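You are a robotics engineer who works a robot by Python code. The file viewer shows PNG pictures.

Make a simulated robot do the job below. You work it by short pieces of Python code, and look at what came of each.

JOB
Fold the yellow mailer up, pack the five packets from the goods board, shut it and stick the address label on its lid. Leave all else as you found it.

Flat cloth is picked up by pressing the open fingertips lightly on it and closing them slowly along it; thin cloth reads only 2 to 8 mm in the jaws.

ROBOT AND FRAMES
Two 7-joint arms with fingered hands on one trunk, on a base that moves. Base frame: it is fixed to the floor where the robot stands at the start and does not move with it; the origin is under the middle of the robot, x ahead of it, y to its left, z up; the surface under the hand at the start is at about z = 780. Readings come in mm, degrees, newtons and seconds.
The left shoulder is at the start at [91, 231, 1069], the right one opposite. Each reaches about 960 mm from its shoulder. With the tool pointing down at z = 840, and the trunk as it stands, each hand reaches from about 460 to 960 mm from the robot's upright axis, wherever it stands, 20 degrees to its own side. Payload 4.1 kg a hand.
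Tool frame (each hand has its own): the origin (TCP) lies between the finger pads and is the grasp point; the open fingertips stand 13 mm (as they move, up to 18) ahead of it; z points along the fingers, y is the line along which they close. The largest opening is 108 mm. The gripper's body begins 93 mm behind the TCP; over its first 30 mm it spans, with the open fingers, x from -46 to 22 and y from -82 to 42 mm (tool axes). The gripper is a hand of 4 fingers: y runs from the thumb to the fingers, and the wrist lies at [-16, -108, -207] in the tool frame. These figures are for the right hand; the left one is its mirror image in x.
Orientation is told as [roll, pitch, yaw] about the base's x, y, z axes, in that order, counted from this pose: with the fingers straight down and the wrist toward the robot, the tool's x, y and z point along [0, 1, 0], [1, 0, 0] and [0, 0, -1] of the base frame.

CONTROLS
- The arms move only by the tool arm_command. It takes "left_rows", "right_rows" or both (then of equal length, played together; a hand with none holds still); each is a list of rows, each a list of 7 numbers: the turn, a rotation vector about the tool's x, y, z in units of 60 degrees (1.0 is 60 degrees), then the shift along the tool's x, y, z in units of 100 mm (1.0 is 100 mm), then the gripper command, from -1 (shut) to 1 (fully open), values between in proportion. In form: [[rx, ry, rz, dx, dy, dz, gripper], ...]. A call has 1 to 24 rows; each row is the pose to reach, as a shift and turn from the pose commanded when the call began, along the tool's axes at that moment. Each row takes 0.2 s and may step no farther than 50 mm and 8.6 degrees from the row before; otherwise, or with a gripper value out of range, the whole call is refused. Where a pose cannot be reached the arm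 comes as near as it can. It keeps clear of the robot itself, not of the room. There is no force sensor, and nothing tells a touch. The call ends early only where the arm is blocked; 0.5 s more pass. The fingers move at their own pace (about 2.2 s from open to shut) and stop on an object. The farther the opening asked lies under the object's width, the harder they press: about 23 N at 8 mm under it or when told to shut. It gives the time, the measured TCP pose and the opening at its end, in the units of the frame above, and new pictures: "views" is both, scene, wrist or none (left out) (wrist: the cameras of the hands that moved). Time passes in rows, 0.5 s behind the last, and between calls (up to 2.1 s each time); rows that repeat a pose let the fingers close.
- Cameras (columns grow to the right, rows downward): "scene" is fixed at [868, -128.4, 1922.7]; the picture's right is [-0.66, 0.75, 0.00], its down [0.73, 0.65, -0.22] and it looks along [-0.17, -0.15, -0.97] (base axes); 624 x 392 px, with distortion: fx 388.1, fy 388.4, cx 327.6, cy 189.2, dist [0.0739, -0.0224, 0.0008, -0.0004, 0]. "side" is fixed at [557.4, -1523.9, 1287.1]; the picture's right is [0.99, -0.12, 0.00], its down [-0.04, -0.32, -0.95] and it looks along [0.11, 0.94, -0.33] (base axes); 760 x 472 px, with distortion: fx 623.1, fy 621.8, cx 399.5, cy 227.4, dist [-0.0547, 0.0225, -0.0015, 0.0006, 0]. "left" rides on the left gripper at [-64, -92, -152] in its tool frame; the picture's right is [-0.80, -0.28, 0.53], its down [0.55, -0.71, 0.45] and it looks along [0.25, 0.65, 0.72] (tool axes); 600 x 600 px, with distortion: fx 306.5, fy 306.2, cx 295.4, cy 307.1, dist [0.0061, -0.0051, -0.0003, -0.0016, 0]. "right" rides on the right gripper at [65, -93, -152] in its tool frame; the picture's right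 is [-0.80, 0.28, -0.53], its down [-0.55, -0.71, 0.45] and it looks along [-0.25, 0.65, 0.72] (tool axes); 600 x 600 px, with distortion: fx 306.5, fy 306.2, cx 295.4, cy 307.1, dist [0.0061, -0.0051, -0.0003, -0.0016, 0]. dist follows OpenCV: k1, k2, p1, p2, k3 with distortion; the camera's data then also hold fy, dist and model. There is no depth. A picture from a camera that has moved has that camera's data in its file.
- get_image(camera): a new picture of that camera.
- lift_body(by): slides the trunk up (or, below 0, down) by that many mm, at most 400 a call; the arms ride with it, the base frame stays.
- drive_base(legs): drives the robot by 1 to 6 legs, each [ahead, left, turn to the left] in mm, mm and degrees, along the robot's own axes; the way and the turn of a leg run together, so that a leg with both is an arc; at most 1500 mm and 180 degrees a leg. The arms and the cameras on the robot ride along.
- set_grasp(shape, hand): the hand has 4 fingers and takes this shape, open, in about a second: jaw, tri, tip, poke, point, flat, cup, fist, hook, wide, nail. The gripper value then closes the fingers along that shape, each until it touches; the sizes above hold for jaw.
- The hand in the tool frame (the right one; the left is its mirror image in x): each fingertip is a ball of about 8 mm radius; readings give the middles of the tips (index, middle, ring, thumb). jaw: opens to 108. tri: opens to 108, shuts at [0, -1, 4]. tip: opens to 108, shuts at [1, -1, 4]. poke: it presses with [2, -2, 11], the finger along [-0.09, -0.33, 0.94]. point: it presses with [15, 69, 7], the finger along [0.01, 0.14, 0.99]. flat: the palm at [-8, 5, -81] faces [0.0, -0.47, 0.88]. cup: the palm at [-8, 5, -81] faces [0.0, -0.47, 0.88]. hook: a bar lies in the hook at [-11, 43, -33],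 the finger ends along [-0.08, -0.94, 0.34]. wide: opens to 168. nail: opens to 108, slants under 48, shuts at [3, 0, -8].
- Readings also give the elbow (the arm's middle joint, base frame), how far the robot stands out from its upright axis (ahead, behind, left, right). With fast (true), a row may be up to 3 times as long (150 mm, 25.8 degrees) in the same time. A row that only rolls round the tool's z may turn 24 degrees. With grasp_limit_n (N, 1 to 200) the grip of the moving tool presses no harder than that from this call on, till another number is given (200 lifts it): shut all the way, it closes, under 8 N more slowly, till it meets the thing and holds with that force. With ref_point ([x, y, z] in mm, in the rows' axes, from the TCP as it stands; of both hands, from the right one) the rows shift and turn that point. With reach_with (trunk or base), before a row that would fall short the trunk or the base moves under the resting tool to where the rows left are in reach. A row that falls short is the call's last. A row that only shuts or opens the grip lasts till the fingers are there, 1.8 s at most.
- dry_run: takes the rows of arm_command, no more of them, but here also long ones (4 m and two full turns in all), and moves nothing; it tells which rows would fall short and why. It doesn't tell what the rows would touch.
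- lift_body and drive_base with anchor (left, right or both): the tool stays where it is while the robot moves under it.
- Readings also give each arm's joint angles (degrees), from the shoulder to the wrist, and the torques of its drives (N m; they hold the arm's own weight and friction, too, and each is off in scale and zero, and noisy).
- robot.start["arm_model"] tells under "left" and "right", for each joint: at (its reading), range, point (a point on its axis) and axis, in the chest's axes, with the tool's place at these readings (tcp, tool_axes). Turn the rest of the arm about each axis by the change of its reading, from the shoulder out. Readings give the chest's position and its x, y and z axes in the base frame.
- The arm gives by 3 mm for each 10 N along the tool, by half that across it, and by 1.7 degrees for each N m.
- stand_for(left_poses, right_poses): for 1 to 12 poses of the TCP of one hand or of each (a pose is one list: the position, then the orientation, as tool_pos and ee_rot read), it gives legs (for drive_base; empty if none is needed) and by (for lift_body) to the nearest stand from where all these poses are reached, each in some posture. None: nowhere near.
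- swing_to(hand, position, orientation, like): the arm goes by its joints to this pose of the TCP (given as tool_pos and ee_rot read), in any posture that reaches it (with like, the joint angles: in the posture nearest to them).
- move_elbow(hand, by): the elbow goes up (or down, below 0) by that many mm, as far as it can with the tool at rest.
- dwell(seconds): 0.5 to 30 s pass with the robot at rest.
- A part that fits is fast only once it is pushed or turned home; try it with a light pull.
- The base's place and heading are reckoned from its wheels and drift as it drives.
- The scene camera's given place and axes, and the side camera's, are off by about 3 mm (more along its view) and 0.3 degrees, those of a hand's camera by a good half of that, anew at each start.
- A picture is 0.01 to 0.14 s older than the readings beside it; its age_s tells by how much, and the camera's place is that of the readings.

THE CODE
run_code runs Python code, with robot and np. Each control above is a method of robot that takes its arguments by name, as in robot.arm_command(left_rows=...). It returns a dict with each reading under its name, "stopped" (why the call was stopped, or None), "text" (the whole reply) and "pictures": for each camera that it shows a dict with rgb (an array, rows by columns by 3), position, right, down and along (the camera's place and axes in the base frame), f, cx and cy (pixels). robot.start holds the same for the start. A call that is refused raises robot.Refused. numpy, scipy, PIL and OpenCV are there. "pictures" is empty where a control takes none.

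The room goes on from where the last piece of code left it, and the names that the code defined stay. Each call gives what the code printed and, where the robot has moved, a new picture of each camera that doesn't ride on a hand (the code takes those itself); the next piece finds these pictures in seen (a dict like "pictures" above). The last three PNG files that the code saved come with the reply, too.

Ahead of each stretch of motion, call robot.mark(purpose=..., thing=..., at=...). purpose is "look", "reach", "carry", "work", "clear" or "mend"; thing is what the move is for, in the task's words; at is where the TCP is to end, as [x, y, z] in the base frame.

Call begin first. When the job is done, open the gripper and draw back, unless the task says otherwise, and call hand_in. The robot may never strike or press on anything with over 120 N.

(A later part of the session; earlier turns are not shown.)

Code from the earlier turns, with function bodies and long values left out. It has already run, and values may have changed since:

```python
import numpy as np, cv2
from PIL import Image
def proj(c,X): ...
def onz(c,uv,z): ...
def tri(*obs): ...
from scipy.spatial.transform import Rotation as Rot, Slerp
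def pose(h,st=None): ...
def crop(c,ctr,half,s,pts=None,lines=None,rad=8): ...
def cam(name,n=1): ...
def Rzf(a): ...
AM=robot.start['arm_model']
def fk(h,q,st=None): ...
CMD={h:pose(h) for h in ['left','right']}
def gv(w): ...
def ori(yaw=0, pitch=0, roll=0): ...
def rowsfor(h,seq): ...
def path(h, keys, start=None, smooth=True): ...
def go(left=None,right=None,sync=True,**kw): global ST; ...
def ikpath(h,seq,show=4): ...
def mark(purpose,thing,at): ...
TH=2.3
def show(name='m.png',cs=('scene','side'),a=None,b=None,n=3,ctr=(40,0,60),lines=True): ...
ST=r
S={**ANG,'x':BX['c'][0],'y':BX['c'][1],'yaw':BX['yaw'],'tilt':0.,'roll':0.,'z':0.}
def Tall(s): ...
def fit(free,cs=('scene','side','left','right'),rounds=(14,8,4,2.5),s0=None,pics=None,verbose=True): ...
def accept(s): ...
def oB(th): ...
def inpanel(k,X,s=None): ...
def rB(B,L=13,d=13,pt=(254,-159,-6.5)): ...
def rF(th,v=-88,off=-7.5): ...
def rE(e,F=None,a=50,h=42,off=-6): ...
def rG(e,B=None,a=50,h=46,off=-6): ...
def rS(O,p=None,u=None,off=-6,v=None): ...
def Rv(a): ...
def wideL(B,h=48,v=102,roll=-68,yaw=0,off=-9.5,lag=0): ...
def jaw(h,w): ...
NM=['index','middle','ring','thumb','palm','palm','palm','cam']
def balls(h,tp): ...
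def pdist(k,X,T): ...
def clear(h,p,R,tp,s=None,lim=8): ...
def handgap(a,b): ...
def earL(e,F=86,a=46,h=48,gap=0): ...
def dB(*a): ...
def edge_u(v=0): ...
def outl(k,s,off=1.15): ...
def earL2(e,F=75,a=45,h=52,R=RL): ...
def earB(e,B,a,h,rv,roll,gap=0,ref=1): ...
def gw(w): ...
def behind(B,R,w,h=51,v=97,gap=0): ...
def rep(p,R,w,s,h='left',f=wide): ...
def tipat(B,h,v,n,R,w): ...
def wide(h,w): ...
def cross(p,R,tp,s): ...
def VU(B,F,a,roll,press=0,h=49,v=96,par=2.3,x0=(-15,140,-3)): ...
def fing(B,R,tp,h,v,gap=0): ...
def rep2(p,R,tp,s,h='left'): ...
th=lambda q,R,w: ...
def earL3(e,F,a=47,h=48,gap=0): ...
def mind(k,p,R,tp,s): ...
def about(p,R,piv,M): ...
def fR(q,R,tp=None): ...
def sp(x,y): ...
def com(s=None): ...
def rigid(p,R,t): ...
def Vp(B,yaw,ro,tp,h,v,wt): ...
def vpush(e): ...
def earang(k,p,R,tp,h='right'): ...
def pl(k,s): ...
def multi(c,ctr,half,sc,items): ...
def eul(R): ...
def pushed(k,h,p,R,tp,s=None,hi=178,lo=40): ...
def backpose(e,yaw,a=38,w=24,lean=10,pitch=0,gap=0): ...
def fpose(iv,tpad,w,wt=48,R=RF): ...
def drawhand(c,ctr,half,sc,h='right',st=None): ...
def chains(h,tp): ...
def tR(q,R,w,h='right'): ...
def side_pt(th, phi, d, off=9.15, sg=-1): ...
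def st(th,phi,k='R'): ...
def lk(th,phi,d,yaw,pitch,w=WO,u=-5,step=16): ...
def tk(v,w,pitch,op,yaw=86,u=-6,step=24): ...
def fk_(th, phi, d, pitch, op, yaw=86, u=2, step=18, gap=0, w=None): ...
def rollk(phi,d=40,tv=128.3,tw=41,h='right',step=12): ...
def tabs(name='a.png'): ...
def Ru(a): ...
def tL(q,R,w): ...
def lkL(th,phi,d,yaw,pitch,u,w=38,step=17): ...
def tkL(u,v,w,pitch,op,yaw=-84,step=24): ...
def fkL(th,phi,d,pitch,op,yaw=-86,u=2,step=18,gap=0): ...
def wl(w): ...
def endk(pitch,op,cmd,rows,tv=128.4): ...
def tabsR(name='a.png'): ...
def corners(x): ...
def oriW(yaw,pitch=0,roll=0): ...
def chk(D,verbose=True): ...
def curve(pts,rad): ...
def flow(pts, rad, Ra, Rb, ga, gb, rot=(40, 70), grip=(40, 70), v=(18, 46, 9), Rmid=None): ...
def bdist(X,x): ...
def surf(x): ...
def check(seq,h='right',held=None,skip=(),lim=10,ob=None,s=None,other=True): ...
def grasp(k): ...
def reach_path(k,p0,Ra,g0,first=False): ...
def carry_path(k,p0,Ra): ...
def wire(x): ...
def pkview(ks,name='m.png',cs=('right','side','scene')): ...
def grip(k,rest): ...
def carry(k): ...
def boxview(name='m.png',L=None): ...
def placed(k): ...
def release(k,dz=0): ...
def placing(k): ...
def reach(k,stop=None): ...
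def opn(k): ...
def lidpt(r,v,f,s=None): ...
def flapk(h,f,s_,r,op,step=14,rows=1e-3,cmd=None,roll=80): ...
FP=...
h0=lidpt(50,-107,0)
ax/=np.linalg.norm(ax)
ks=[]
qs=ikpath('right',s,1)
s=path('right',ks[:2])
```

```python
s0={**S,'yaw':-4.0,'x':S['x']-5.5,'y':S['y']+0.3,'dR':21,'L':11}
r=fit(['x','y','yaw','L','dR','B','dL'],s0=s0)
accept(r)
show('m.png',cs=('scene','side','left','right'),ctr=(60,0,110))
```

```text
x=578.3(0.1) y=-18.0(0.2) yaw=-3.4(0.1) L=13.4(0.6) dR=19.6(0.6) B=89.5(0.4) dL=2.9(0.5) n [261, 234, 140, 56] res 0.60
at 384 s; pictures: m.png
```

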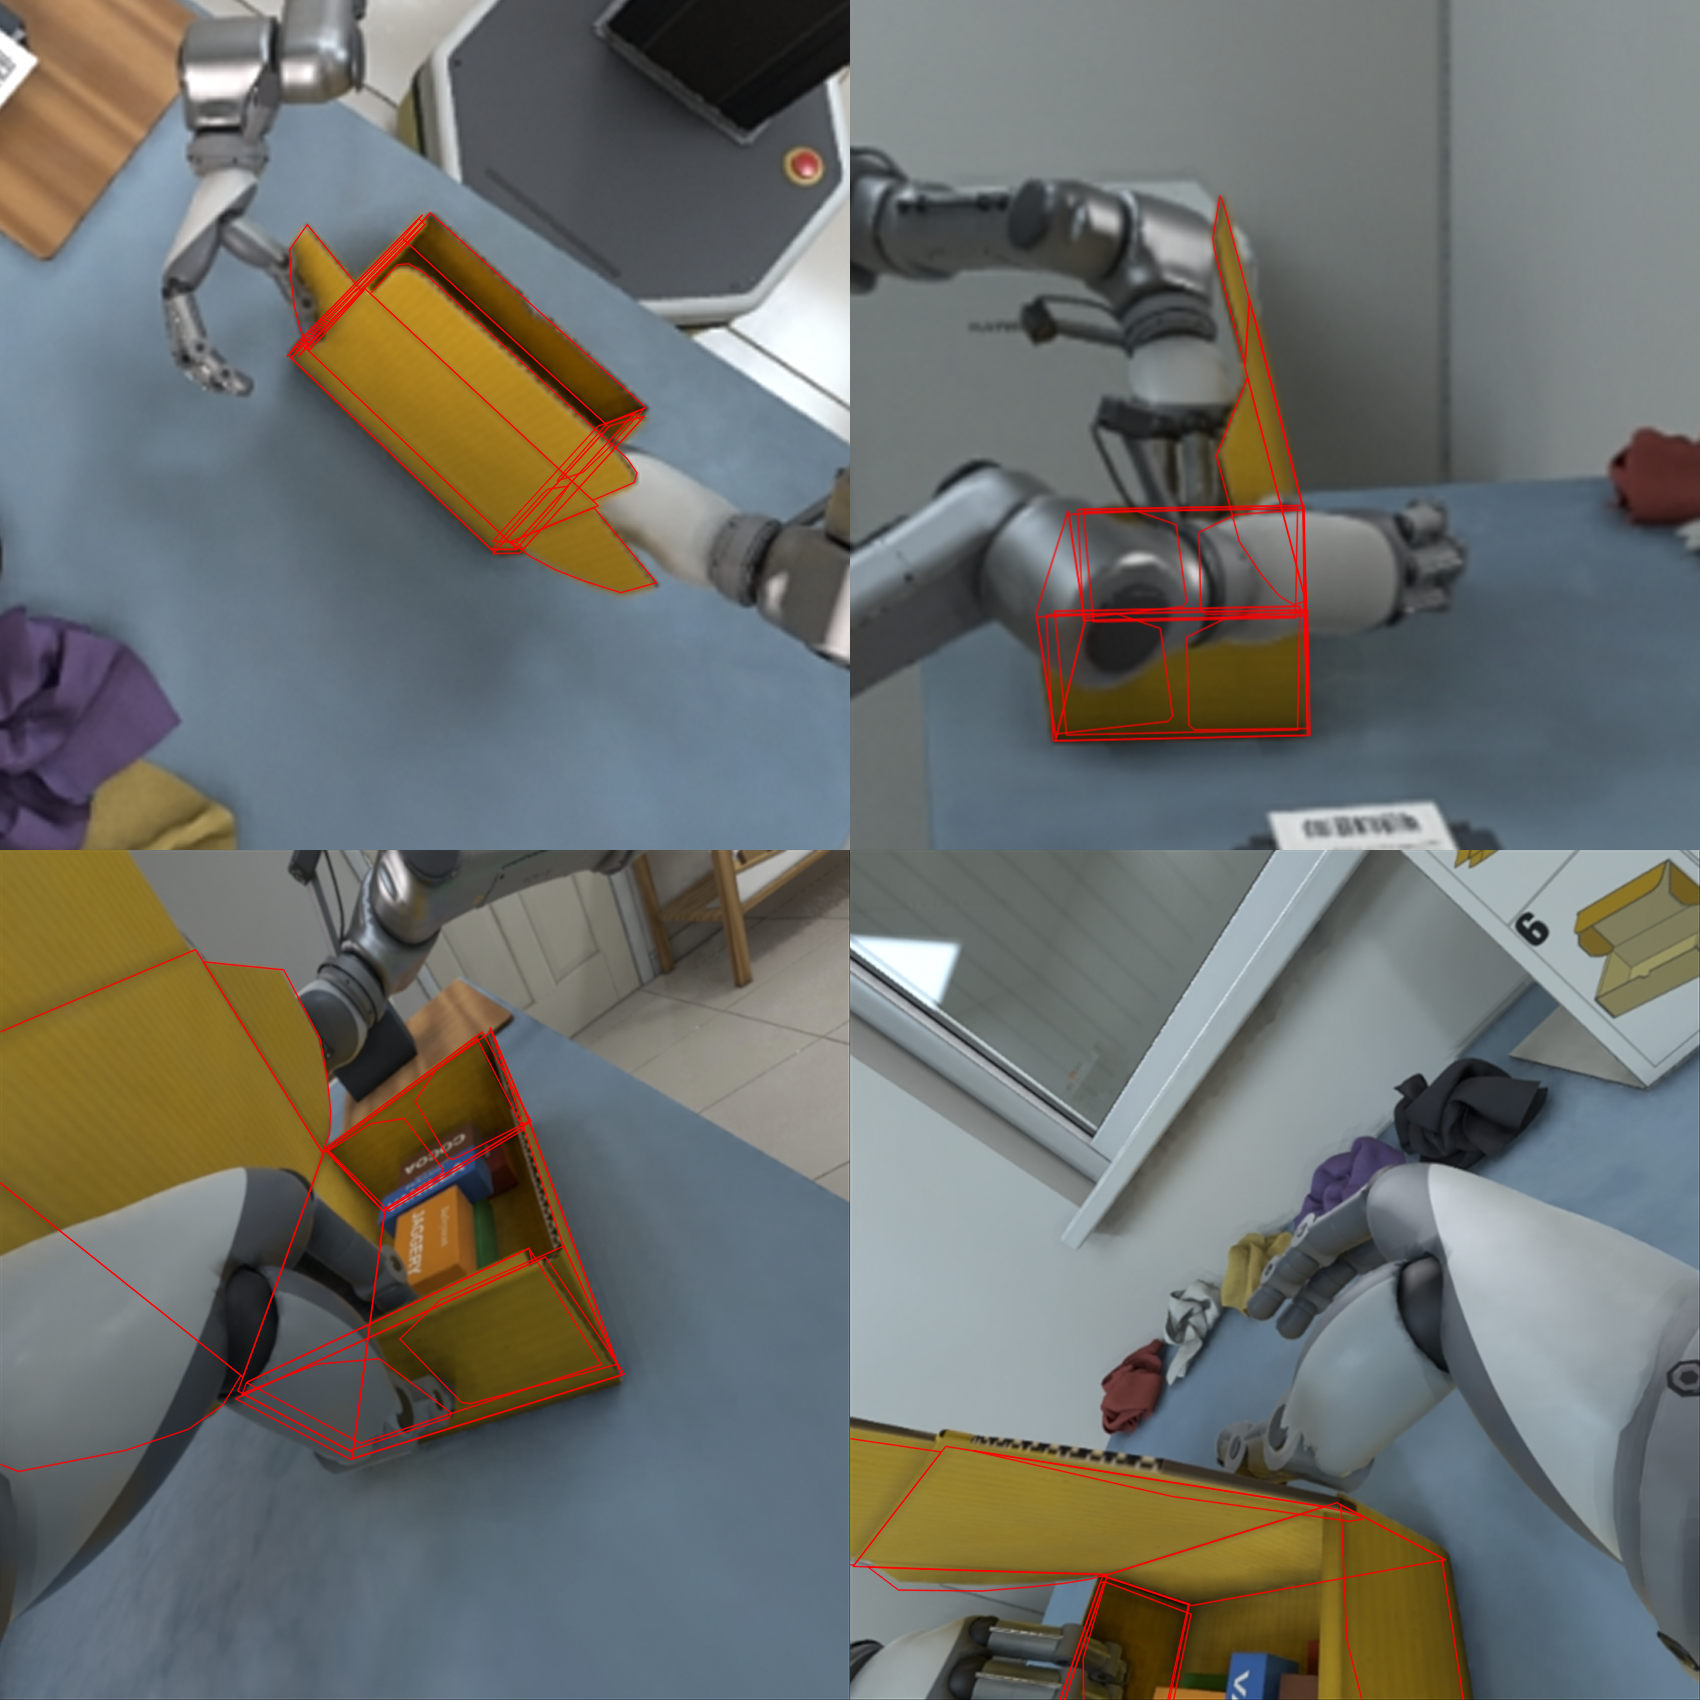

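```python
p,R=pose('right'); tp=ST['right_fingertips']
TL=np.linalg.inv(Tall(S)['L'])
def tolid(X):
    l=(TL@np.r_[X,1])[:3]; return np.array([l[0]-152,-(l[1])-107,l[2]-TH/2])
for nm,(c,r) in zip(NM,chains('right',np.array(tp))):
    print(nm,[ (tolid(R@np.array(x)+p).round(0).tolist(),rr) for x,rr in zip(c,r)])
print(pushed('dR','right',p,R,np.array(tp),hi=100,lo=-10))
c=cam('scene',5)
im=crop(c,proj(c,lidpt(60,-140,0)),(40,40),12,None,None)[0]
c2=cam('right',3)
im2=crop(c2,(330,430),(120,120),4,None,None)[0]
Image.fromarray(np.hstack([cv2.resize(im,(950,950)),cv2.resize(im2,(950,950))])).save('m.png')
```

```text
index [([59.0, 103.0, -64.0], 10), ([45.0, 61.0, -90.0], 10.5), ([42.0, 35.0, -89.0], 9), ([42.0, 18.0, -81.0], 8)]
middle [([38.0, 105.0, -57.0], 10), ([26.0, 63.0, -84.0], 10.5), ([24.0, 36.0, -83.0], 9), ([25.0, 19.0, -75.0], 8)]
ring [([18.0, 107.0, -50.0], 10), ([7.0, 67.0, -76.0], 10.5), ([6.0, 41.0, -76.0], 9), ([8.0, 25.0, -68.0], 8)]
thumb [([70.0, 104.0, -7.0], 15), ([65.0, 59.0, -2.0], 12), ([56.0, 25.0, -8.0], 9), ([50.0, 8.0, -13.0], 8)]
palm [([63.0, 109.0, -55.0], 12), ([76.0, 116.0, -15.0], 15), ([93.0, 131.0, 30.0], 18)]
palm [([40.0, 111.0, -48.0], 12), ([54.0, 119.0, -8.0], 15), ([70.0, 133.0, 38.0], 18)]
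palm [([15.0, 114.0, -39.0], 12), ([29.0, 121.0, 0.0], 15), ([45.0, 135.0, 46.0], 18)]
cam [([154.0, 142.0, 44.0], 20), ([136.0, 166.0, 61.0], 15), ([90.0, 201.0, 91.0], 45)]
(10, 'thumb1.0', [217.0, -165.0, -11.0])
at 384 s; pictures: m.png
```

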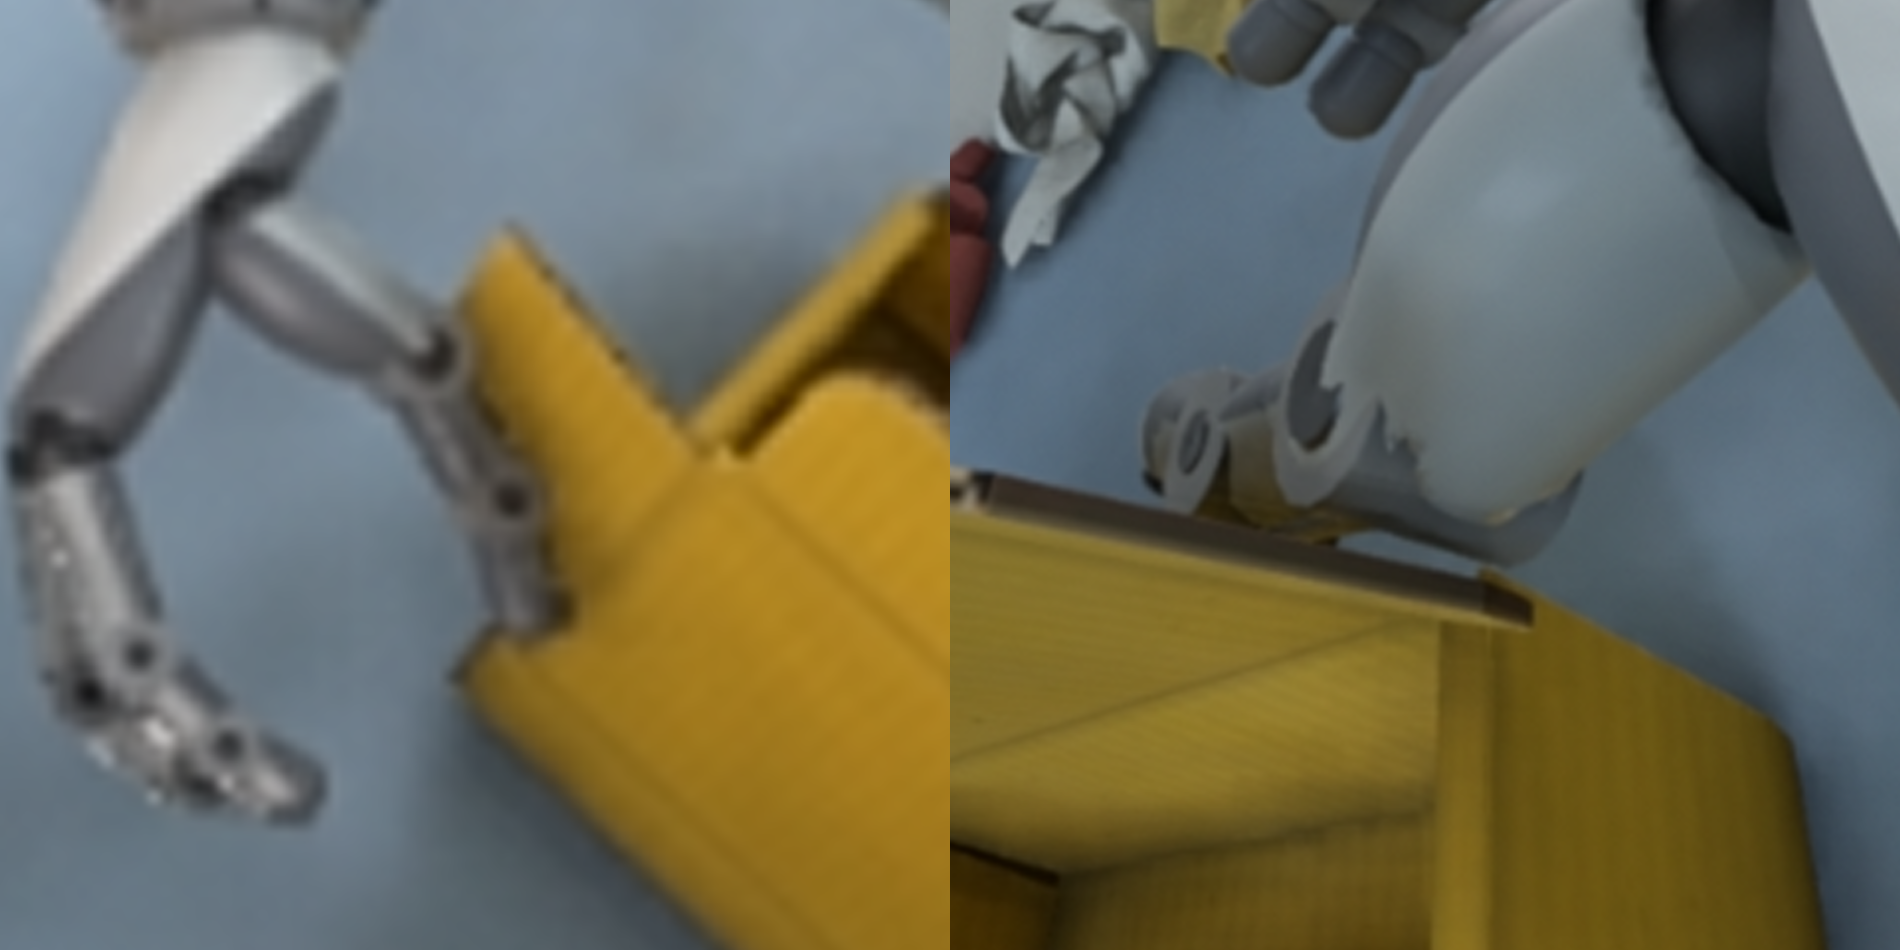

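```python
cs_=cam('scene',6); cr_=cam('right',3)
ctr=proj(cs_,lidpt(60,-140,0))
imA,fA=crop(cs_,ctr,(40,40),12,None,None)[:2]
imB,fB=crop(cr_,(330,430),(120,120),4,None,None)[:2]
print(imA.shape,imB.shape,fA,fB)
```

```text
(960, 960, 3) (960, 960, 3) (335, 161, 12) (210, 310, 4)
at 384 s; pictures: none, as the robot has not moved
```

```python
k=960/950
def ua(x,y): return np.array([335+x*k/12,161+y*k/12])
def ub(x,y): return np.array([210+(x-950)*k/4,310+y*k/4])
p,R=pose('right')
for nm,a,b in [('MCP',(435,352),(1322,385)),('IP',(512,498),(1197,440))]:
    X,e=tri((cs_,ua(*a)),(cr_,ub(*b))); print(nm,tolid(X).round(1),'tool',(R.T@(X-p)).round(1),np.round(e,1))
print(np.array(ST['right_fingertips']))
print([np.round(c,1).tolist() for c in chains('right',np.array(ST['right_fingertips']))[3][0]])
print('tip',tolid(R@np.array(ST['right_fingertips'])[3]+p))
# base joint of the thumb in the scene picture, assuming its height
for z in (915,925,935):
    X=onz(cs_,ua(228,215),z); print(z,tolid(X).round(0),(R.T@(X-p)).round(0))
```

```text
MCP [81.  60.1  2.9] tool [ 16.2 -48.6 -55.3] [1.4 1.4]
IP [69.5 26.1 -4.5] tool [ 10.9 -44.6 -19.3] [1.3 1.3]
[[  9.4  33.4   3.3]
 [ -8.7  33.4   4.3]
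 [-27.6  33.1   0. ]
 [ -2.9 -34.1   3.1]]
[[5.0, -28.0, -95.0], [2.4, -39.5, -51.4], [-0.3, -37.9, -15.7], [-2.9, -34.1, 3.1]]
tip [ 50.12   7.51 -13.35]
915 [ 57. 116.   5.] [ -12.  -34. -107.]
925 [ 67. 115.   1.] [  -2.  -32. -106.]
935 [ 76. 113.  -4.] [   8.  -31. -106.]
at 384 s; pictures: none, as the robot has not moved
```

```python
_ch3=chains
def chains(h,tp):
    out=_ch3(h,tp); tp=np.asarray(tp,float); k=np.clip((61+tp[3][1])/27,0,1)
    out[3][0][1,1:]+=k*np.array([-7.5,-3.]); out[3][0][2,1:]+=k*np.array([-4.5,-2.5]); return out
p,R=pose('right'); tp=np.array(ST['right_fingertips'])
print(pushed('dR','right',p,R,tp,hi=100,lo=-10))
h0=lidpt(55,-107,0); ax=lidpt(56,-107,0)-h0
pc,Rc=CMD['right']
inw=lidpt(55,-107,0)-lidpt(55,-107-np.cos(np.radians(25)),np.sin(np.radians(25)))
ks=[]
for a,d in ((7,3),(15,6)):
    Q=Rot.from_rotvec(-ax*np.radians(a)).as_matrix(); ks.append((h0+Q@(pc-h0)+inw*d,Q@Rc,None,10,2))
    print(a,pushed('dR','right',ks[-1][0],ks[-1][1],tp,hi=100,lo=-10),clear('right',ks[-1][0],ks[-1][1],tp,{'dR':20+a}))
s=path('right',ks); ikpath('right',s,1); print(AM['right']['range'])
print(robot.dry_run(right_rows=rowsfor('right',s))['text'])
```

```text
(17, 'thumb1.0', [219.0, -167.0, -11.0])
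7 (24, 'thumb1.0', [217.0, -163.0, -11.0]) ['L:thumb2.8 6', 'dR:thumb2.0 2']
15 (33, 'thumb1.0', [217.0, -159.0, -11.0]) ['L:thumb2.7 4', 'dR:thumb2.0 1']
0 [ 14.  27. -17. 108.  47. -29.  76.] err 0.0 elbow [ 191. -396.  848.]
1 [ 13.  22. -15. 109.  41. -30.  78.] err 0.0 elbow [ 181. -371.  833.]
2 [ 11.  17. -12. 109.  34. -32.  80.] err 0.0 elbow [ 170. -341.  820.]
3 [  9.  12. -10. 110.  28. -33.  81.] err 0.0 elbow [ 160. -310.  810.]
[[-66.0, 170.0], [-23.0, 147.0], [-147.0, 147.0], [2.0, 144.0], [-164.0, 164.0], [-115.0, 115.0], [-172.0, 172.0]]
every row is in reach
right fingertips at the last pose, as now bent (base frame): [[709.0, -166.0, 917.0], [707.0, -166.0, 899.0], [703.0, -169.0, 881.0], [649.0, -134.0, 911.0]]
at 384 s; pictures: scene, side
```

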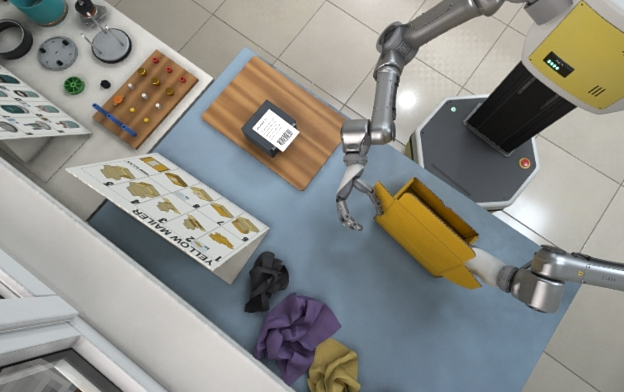

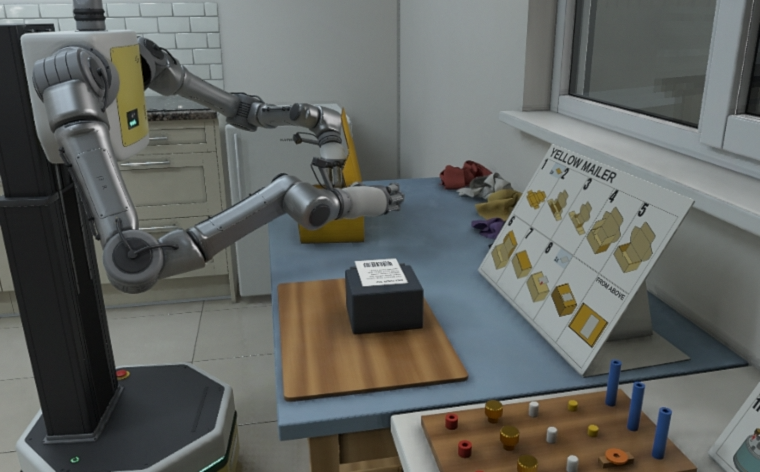

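```python
mark('work','right dust flap of the yellow mailer',s[-1][0])
go(right=s)
s0={**S,'dR':33,'L':9}
r=fit(['x','y','yaw','L','dR','B','dL'],s0=s0)
accept(r)
show('m.png',cs=('scene','side','left','right'),ctr=(60,0,110))
```

```text
left box [ -5.3 118.   45.3] err [1.5 0.9 2.9] rot err [ 0.  -0.1 -0.9] w 10.8 q [40.2, 49.6, -46.7, 111.3, 84.0, -52.0, -27.9]
right box [ 105.5 -131.   131.9] err [-2.1 -2.3  2.6] rot err [0.2 0.1 0.4] w 48.1 q [9.1, 13.2, -10.7, 111.3, 28.1, -32.7, 82.0]
Traceback (most recent call last):
  File "code176", line 4, in <module>
    r=fit(['x','y','yaw','L','dR','B','dL'],s0=s0)
  File "code29", line 30, in fit
    s=dict(s0 or S); pics=pics or [cam(k,3) for k in cs]; Ys=[yel(c) for c in pics]; allI=np.arange(len(SK))
                                   ~~~^^^^^
  File "code7", line 4, in cam
    return corr(c,CC[name])
  File "code6", line 27, in corr
    c=dict(c); R=Rc(c); dR=Rot.from_rotvec(np.radians(d[3:])).as_matrix()
                 ~~^^^
TypeError: 'numpy.ndarray' object is not callable
at 386 s; pictures: scene, side
```

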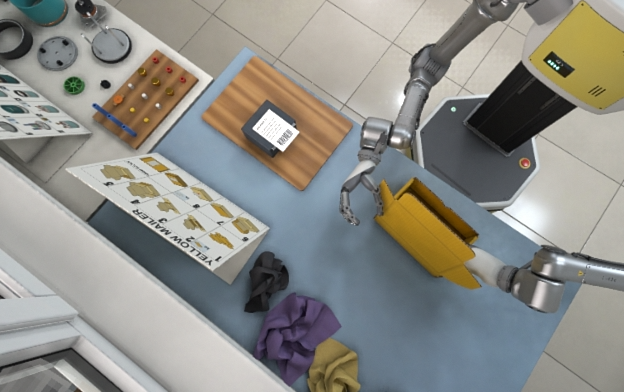

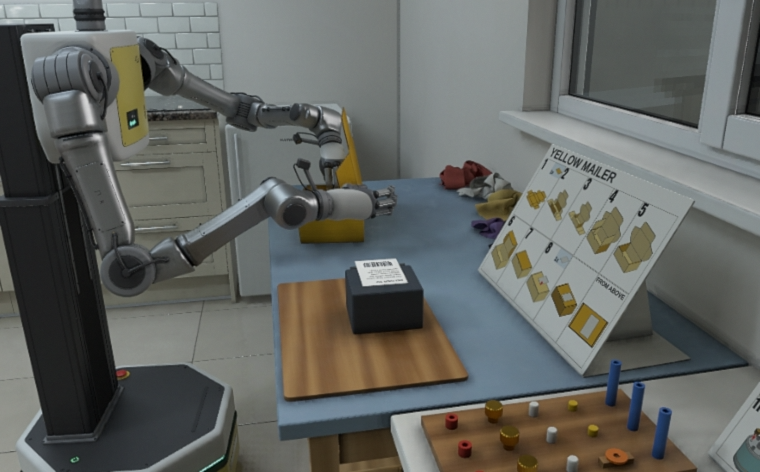

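```python
import linecache
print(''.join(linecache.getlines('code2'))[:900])
def Rc(c): return np.array([c['right'],c['down'],c['along']],float)
s0={**S,'dR':33,'L':10}
r=fit(['x','y','yaw','L','dR','B','dL'],s0=s0)
accept(r)
show('m.png',cs=('scene','side','left','right'),ctr=(60,0,110))
```

```text
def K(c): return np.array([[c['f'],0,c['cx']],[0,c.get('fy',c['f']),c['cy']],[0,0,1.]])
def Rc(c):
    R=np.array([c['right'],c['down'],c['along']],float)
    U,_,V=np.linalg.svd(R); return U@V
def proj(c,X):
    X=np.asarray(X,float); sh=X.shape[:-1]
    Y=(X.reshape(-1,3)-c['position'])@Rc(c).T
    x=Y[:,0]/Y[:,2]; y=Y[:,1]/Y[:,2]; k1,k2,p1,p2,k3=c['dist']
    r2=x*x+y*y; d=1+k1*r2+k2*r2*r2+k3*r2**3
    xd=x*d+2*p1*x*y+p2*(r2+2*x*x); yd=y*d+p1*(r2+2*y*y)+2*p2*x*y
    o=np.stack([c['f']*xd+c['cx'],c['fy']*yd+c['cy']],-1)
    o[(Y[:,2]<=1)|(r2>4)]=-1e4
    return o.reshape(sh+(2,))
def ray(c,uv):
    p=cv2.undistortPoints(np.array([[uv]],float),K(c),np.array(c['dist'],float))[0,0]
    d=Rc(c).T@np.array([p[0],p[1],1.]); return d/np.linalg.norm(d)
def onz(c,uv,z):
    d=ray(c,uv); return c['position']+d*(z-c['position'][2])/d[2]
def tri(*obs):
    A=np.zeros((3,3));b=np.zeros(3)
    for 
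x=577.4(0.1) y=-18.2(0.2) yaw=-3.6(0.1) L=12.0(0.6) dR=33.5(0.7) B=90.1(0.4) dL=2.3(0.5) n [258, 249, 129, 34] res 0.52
at 386 s; pictures: m.png
```

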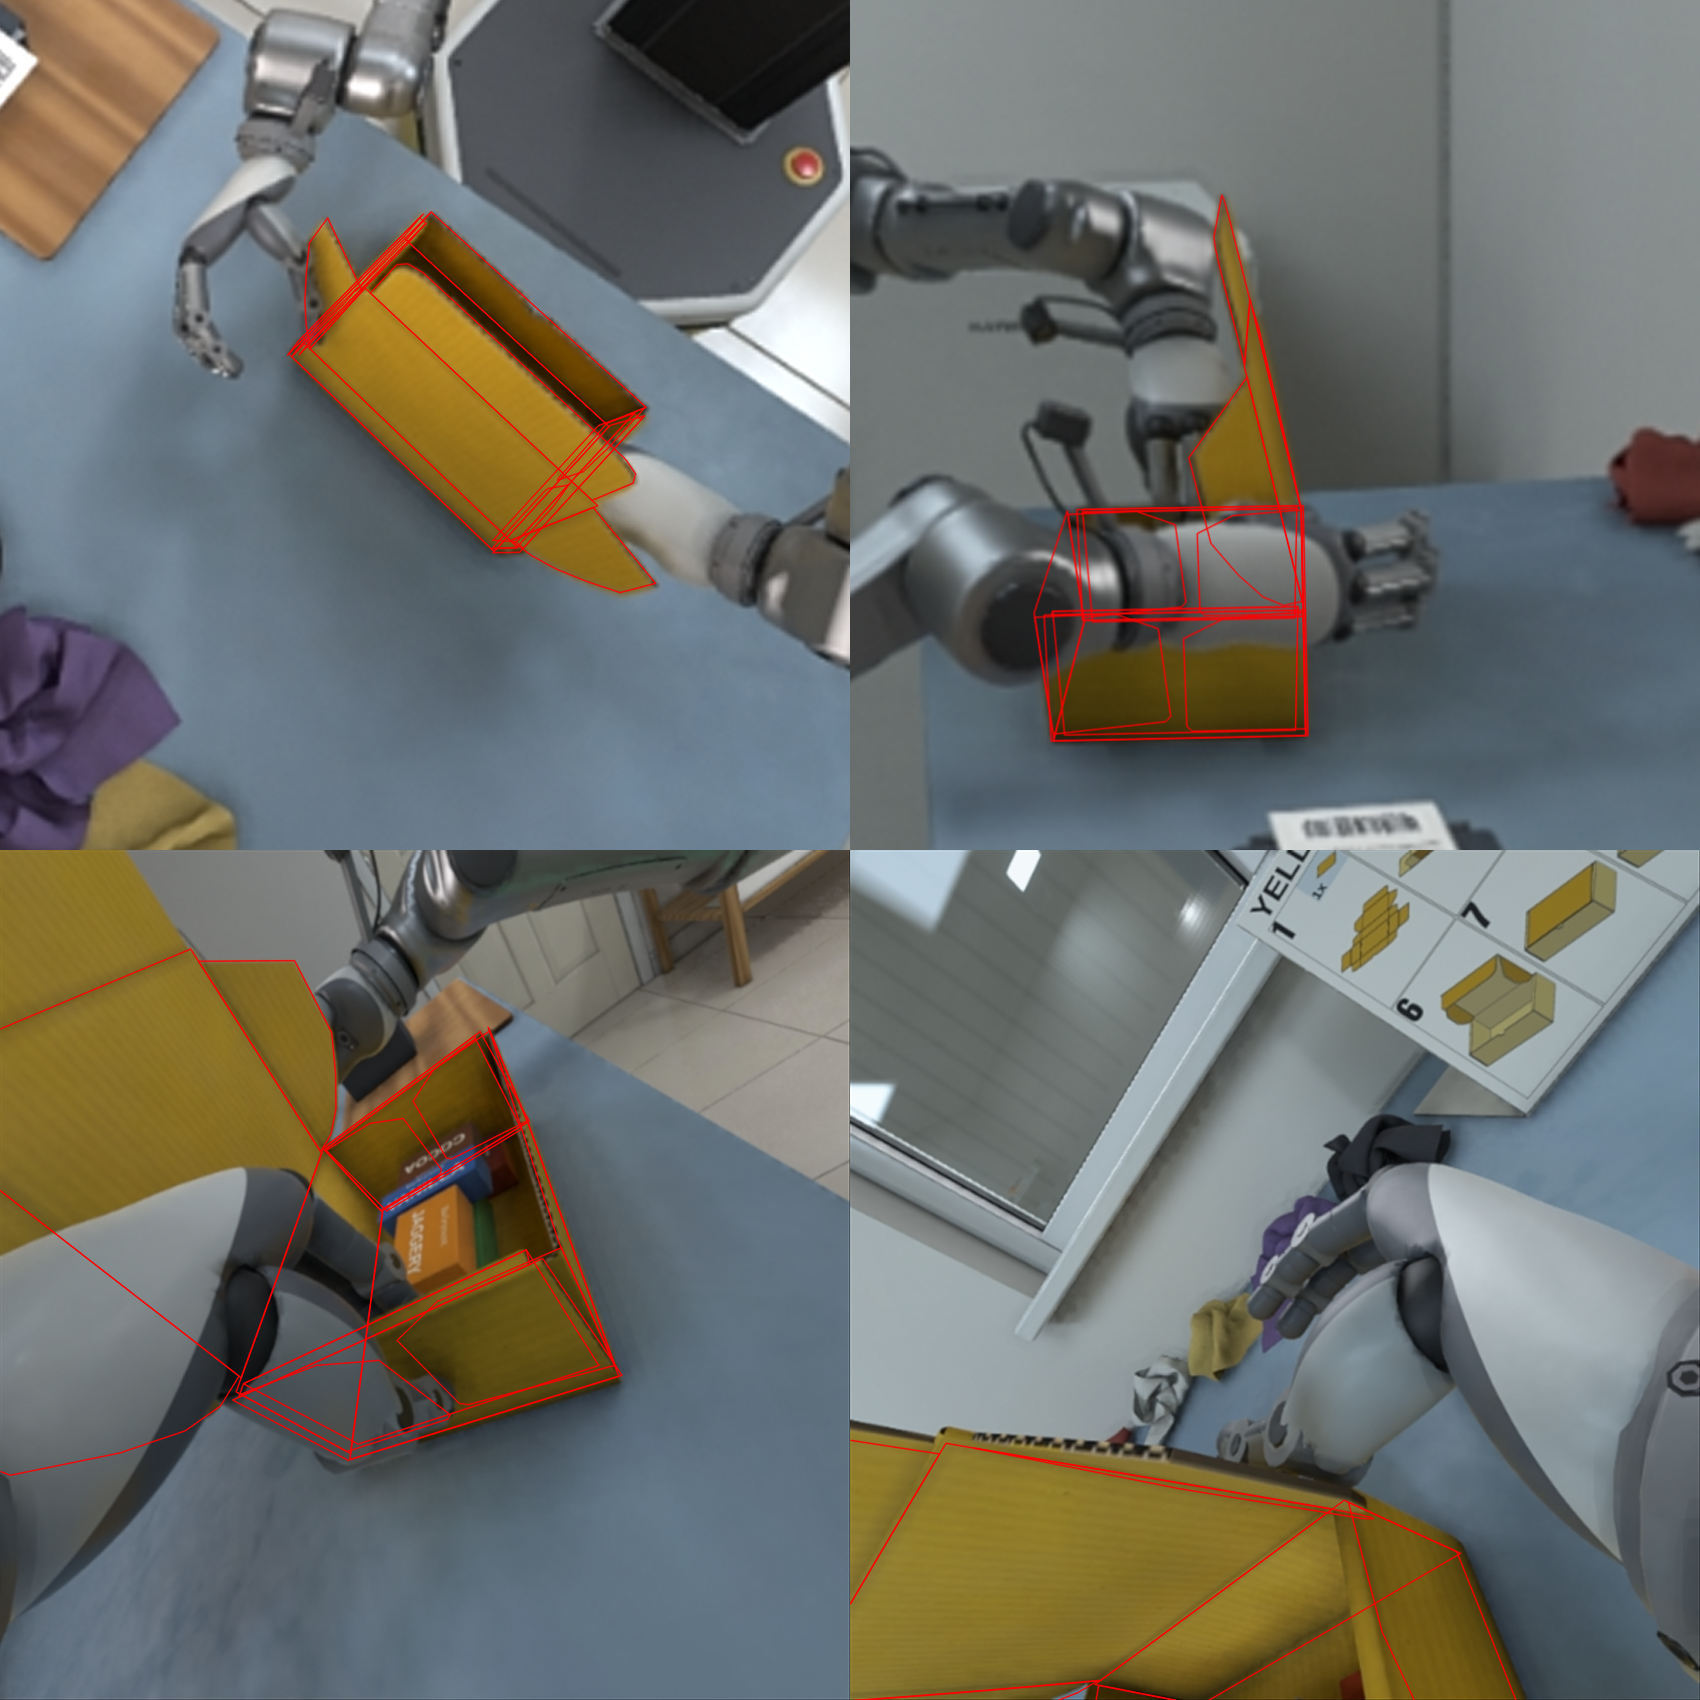

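```python
def Rc(c):
    R=np.array([c['right'],c['down'],c['along']],float)
    U,_,V=np.linalg.svd(R); return U@V
def tolid(X,s=None,sg=-1):
    l=(np.linalg.inv(Tall({**S,**(s or {})})['L'])@np.r_[X,1])[:3]; return np.array([l[2]-TH/2,sg*l[1]-107,l[0]-152])   # f,s,r
def flapk2(h,f,s_,r,op,psi,ref,step=14,rows=1e-3,cmd=None,roll=80,lean=4):
    sg=-1 if h=='right' else 1; R=Rzf(sg*psi)@Rv(lean)@ori(0,0,-sg*roll); t=jaw(h,op) if h=='right' else wl(op); G=gv if h=='right' else gw
    return (lidpt(r,sg*(107+s_),f,{**S,**ref})-R@t[3],R,G(op if cmd is None else cmd),step,rows)
p,R=pose('right'); tp=np.array(ST['right_fingertips']); print('tip now',tolid(R@tp[3]+p))
Rb=Rv(4)@ori(0,0,80); print('rel',np.degrees(Rot.from_matrix(R@Rb.T).as_rotvec()))
KF=[(-4,26,60,52,27,dict(L=11,B=90)),(13,45,68,58,22,dict(L=11,B=90)),(32,40,72,62,17,dict(L=10,B=90)),(44,22,72,66,13,dict(L=7,B=89)),(47,0,72,68,10,dict(L=4,B=88))]
ks=[flapk2('right',*k) for k in KF]
for k,kk in zip(KF,ks):
    t=jaw('right',k[3]); print(k[:5],pushed('dR','right',kk[0],kk[1],t,s=k[5],hi=178,lo=-10),clear('right',kk[0],kk[1],t,{**k[5],'dR':175},lim=15),[tolid(kk[1]@x+kk[0],k[5]).round(0).tolist() for x in t[:3]])
s=path('right',ks); print(len(s)); ikpath('right',s,2)
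print(robot.dry_run(right_rows=rowsfor('right',s))['text'])
```

```text
tip now [-14.63   6.33  50.8 ]
rel [  7.05  -0.56 -25.34]
(-4, 26, 60, 52, 27) (31, 'thumb1.2', [232.0, -176.0, -11.0]) [] [[-67.0, 54.0, 55.0], [-61.0, 56.0, 36.0], [-53.0, 62.0, 20.0]]
(13, 45, 68, 58, 22) (30, 'thumb2.0', [229.0, -173.0, -8.0]) [] [[-57.0, 69.0, 61.0], [-52.0, 72.0, 43.0], [-44.0, 78.0, 27.0]]
(32, 40, 72, 62, 17) (48, 'thumb3.0', [224.0, -158.0, -7.0]) [] [[-44.0, 59.0, 66.0], [-39.0, 62.0, 47.0], [-33.0, 68.0, 31.0]]
(44, 22, 72, 66, 13) (74, 'thumb3.0', [224.0, -155.0, -8.0]) [] [[-37.0, 36.0, 70.0], [-34.0, 40.0, 51.0], [-29.0, 46.0, 35.0]]
(47, 0, 72, 68, 10) (101, 'thumb3.0', [224.0, -153.0, -8.0]) [] [[-37.0, 11.0, 76.0], [-35.0, 14.0, 57.0], [-31.0, 20.0, 40.0]]
9
0 [  9.  14. -10. 113.  25. -36.  83.] err 0.0 elbow [ 158. -319.  811.]
2 [  8.  19. -10. 116.  28. -40.  83.] err 0.0 elbow [ 153. -352.  819.]
4 [  8.  26. -11. 118.  39. -38.  80.] err 0.0 elbow [ 147. -400.  837.]
6 [  9.  29. -14. 118.  45. -37.  77.] err 0.0 elbow [ 158. -415.  847.]
8 [ 12.  29. -16. 117.  47. -37.  76.] err 0.0 elbow [ 177. -412.  852.]
every row is in reach
right fingertips at the last pose, as now bent (base frame): [[672.0, -141.0, 938.0], [670.0, -144.0, 921.0], [667.0, -150.0, 904.0], [606.0, -127.0, 931.0]]
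at 386 s; pictures: scene, side
```

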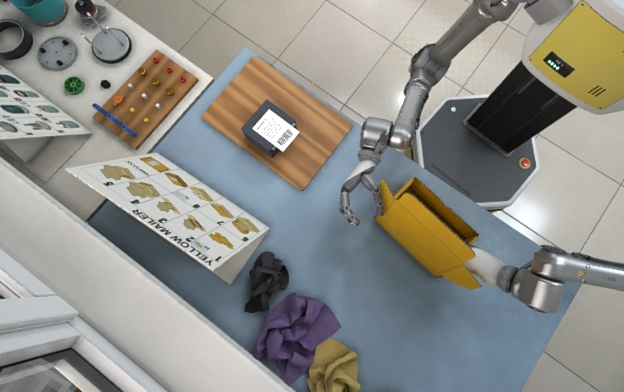

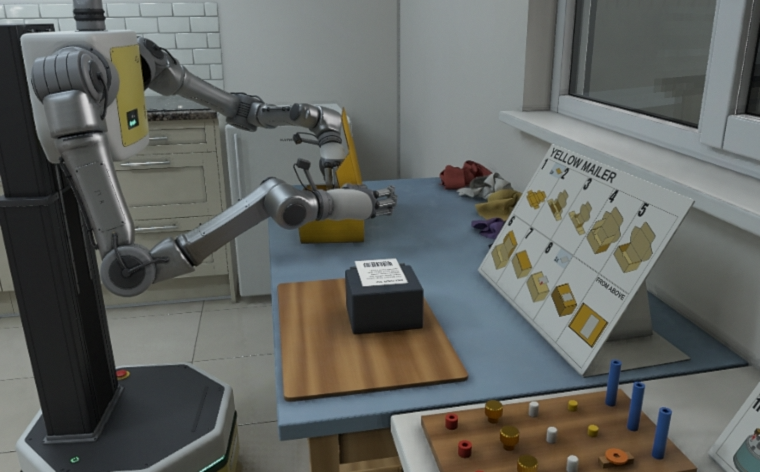

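```python
KF=[(-10,26,60,52,23,dict(L=11,B=90)),(8,46,68,58,20,dict(L=11,B=90)),(22,47,71,60,18,dict(L=11,B=90)),(34,39,72,62,16,dict(L=10,B=90)),(44,22,72,66,13,dict(L=7,B=89)),(47,0,72,68,10,dict(L=4,B=88))]
ks=[flapk2('right',*k,step=11,roll=ro) for k,ro in zip(KF,(86,85,84,83,82,82))]
for k,kk in zip(KF,ks):
    t=jaw('right',k[3]); print(k[:5],pushed('dR','right',kk[0],kk[1],t,s=k[5],hi=178,lo=-10))
s=path('right',ks); print(len(s))
mark('work','right dust flap of the yellow mailer',s[-1][0])
go(right=s)
s0={**S,'dR':100,'L':4,'B':88}
r=fit(['x','y','yaw','L','dR','B','dL'],s0=s0)
accept(r)
show('m.png',cs=('scene','side','left','right'),ctr=(60,0,110))
```

```text
(-10, 26, 60, 52, 23) (25, 'thumb1.2', [227.0, -176.0, -11.0])
(8, 46, 68, 58, 20) (26, 'thumb2.0', [227.0, -172.0, -9.0])
(22, 47, 71, 60, 18) (35, 'thumb3.0', [223.0, -158.0, -8.0])
(34, 39, 72, 62, 16) (51, 'thumb3.0', [224.0, -158.0, -8.0])
(44, 22, 72, 66, 13) (74, 'thumb3.0', [224.0, -155.0, -8.0])
(47, 0, 72, 68, 10) (101, 'thumb3.0', [224.0, -153.0, -8.0])
11
left box [ -4.7 118.5  45. ] err [1.7 1.3 2.6] rot err [-0.1 -0.1 -0.6] w 10.7 q [40.2, 49.6, -46.7, 111.2, 83.9, -52.0, -27.6]
right box [  68.6 -115.4  151.5] err [0.2 0.2 0.7] rot err [0.  0.2 0.2] w 68.9 q [11.8, 30.9, -18.0, 116.7, 47.2, -32.8, 78.6]
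x=580.0(0.1) y=-18.5(0.2) yaw=-2.9(0.1) L=4.4(0.5) dR=100.2(1.0) B=88.3(0.3) dL=1.9(0.6) n [271, 214, 124, 131] res 0.54
at 389 s; pictures: scene, side, m.png
```

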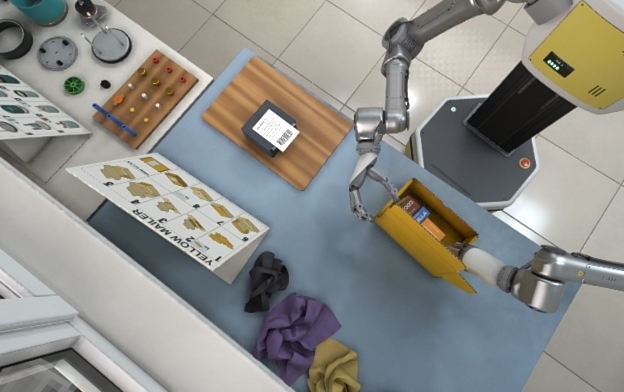

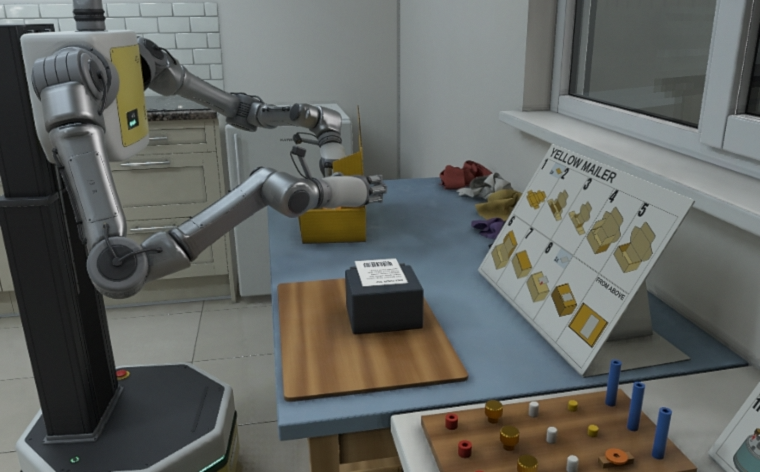

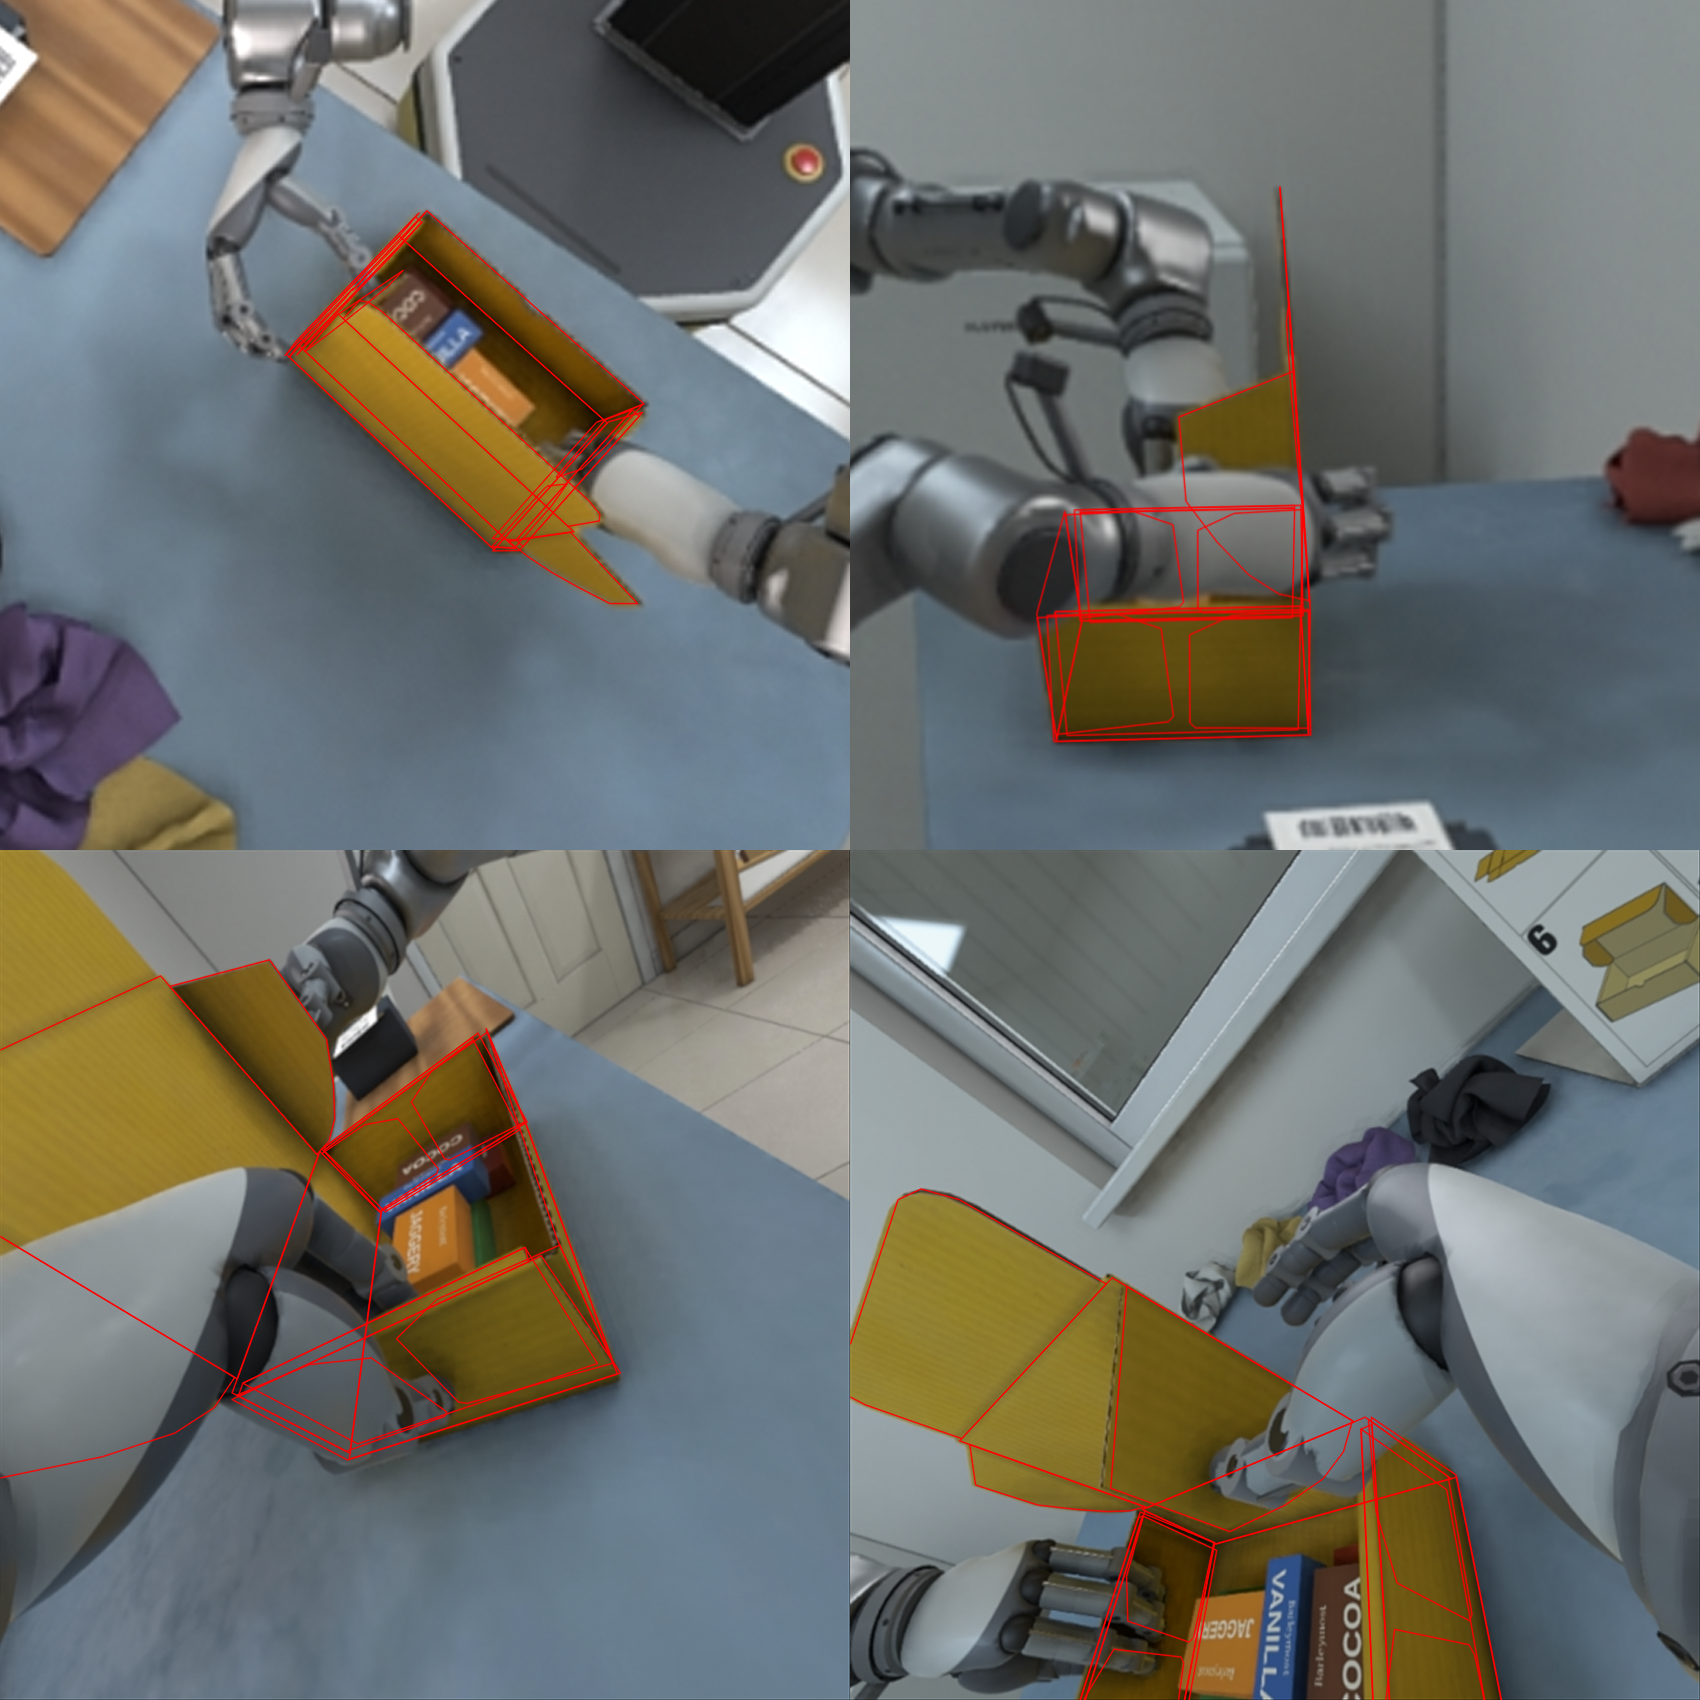

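```python
ref=dict(L=4,B=88.3)
KF=[(44,-18,72,62,8,ref),(37,-32,72,46,6,ref),(28,-42,72,28,4,ref),(19,-47,72,14,3,ref),(13,-48,72,3,3,ref)]
ks=[flapk2('right',*k,step=11,roll=82,rows=1.5) for k in KF]
for k,kk in zip(KF,ks):
    t=jaw('right',k[3]); print(k[:5],pushed('dR','right',kk[0],kk[1],t,s=k[5],hi=179,lo=90),clear('right',kk[0],kk[1],t,{**k[5],'dR':179},lim=12),[tolid(kk[1]@x+kk[0],k[5]).round(0).tolist() for x in t[:3]])
s=path('right',ks); s.append((s[-1][0],s[-1][1],-1.0)); print(len(s))
print(robot.dry_run(right_rows=rowsfor('right',s))['text'])
```

```text
(44, -18, 72, 62, 8) (123, 'thumb3.0', [224.0, -154.0, -8.0]) [] [[-34.0, -11.0, 76.0], [-32.0, -8.0, 57.0], [-29.0, -2.0, 39.0]]
(37, -32, 72, 46, 6) (141, 'thumb3.0', [224.0, -155.0, -7.0]) ['L:ring3.0 12'] [[-26.0, -29.0, 76.0], [-24.0, -26.0, 57.0], [-21.0, -20.0, 40.0]]
(28, -42, 72, 28, 4) (156, 'thumb3.0', [224.0, -157.0, -7.0]) ['L:ring3.0 4', 'dR:ring3.0 4'] [[-17.0, -42.0, 77.0], [-15.0, -39.0, 58.0], [-13.0, -33.0, 41.0]]
(19, -47, 72, 14, 3) (179, 'ring3.0', [193.0, -146.0, 10.0]) ['L:ring3.0 -1', 'dR:ring3.0 -0'] [[-13.0, -48.0, 77.0], [-10.0, -45.0, 59.0], [-8.0, -39.0, 41.0]]
(13, -48, 72, 3, 3) (179, 'ring3.0', [194.0, -147.0, 5.0]) ['L:ring3.0 -6', 'dR:ring3.0 -5'] [[-8.0, -49.0, 78.0], [-6.0, -47.0, 59.0], [-3.0, -40.0, 42.0]]
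10
every row is in reach
right fingertips at the last pose, as now bent (base frame): [[688.0, -84.0, 937.0], [687.0, -86.0, 919.0], [686.0, -93.0, 900.0], [605.0, -78.0, 930.0]]
at 389 s; pictures: scene, side
```

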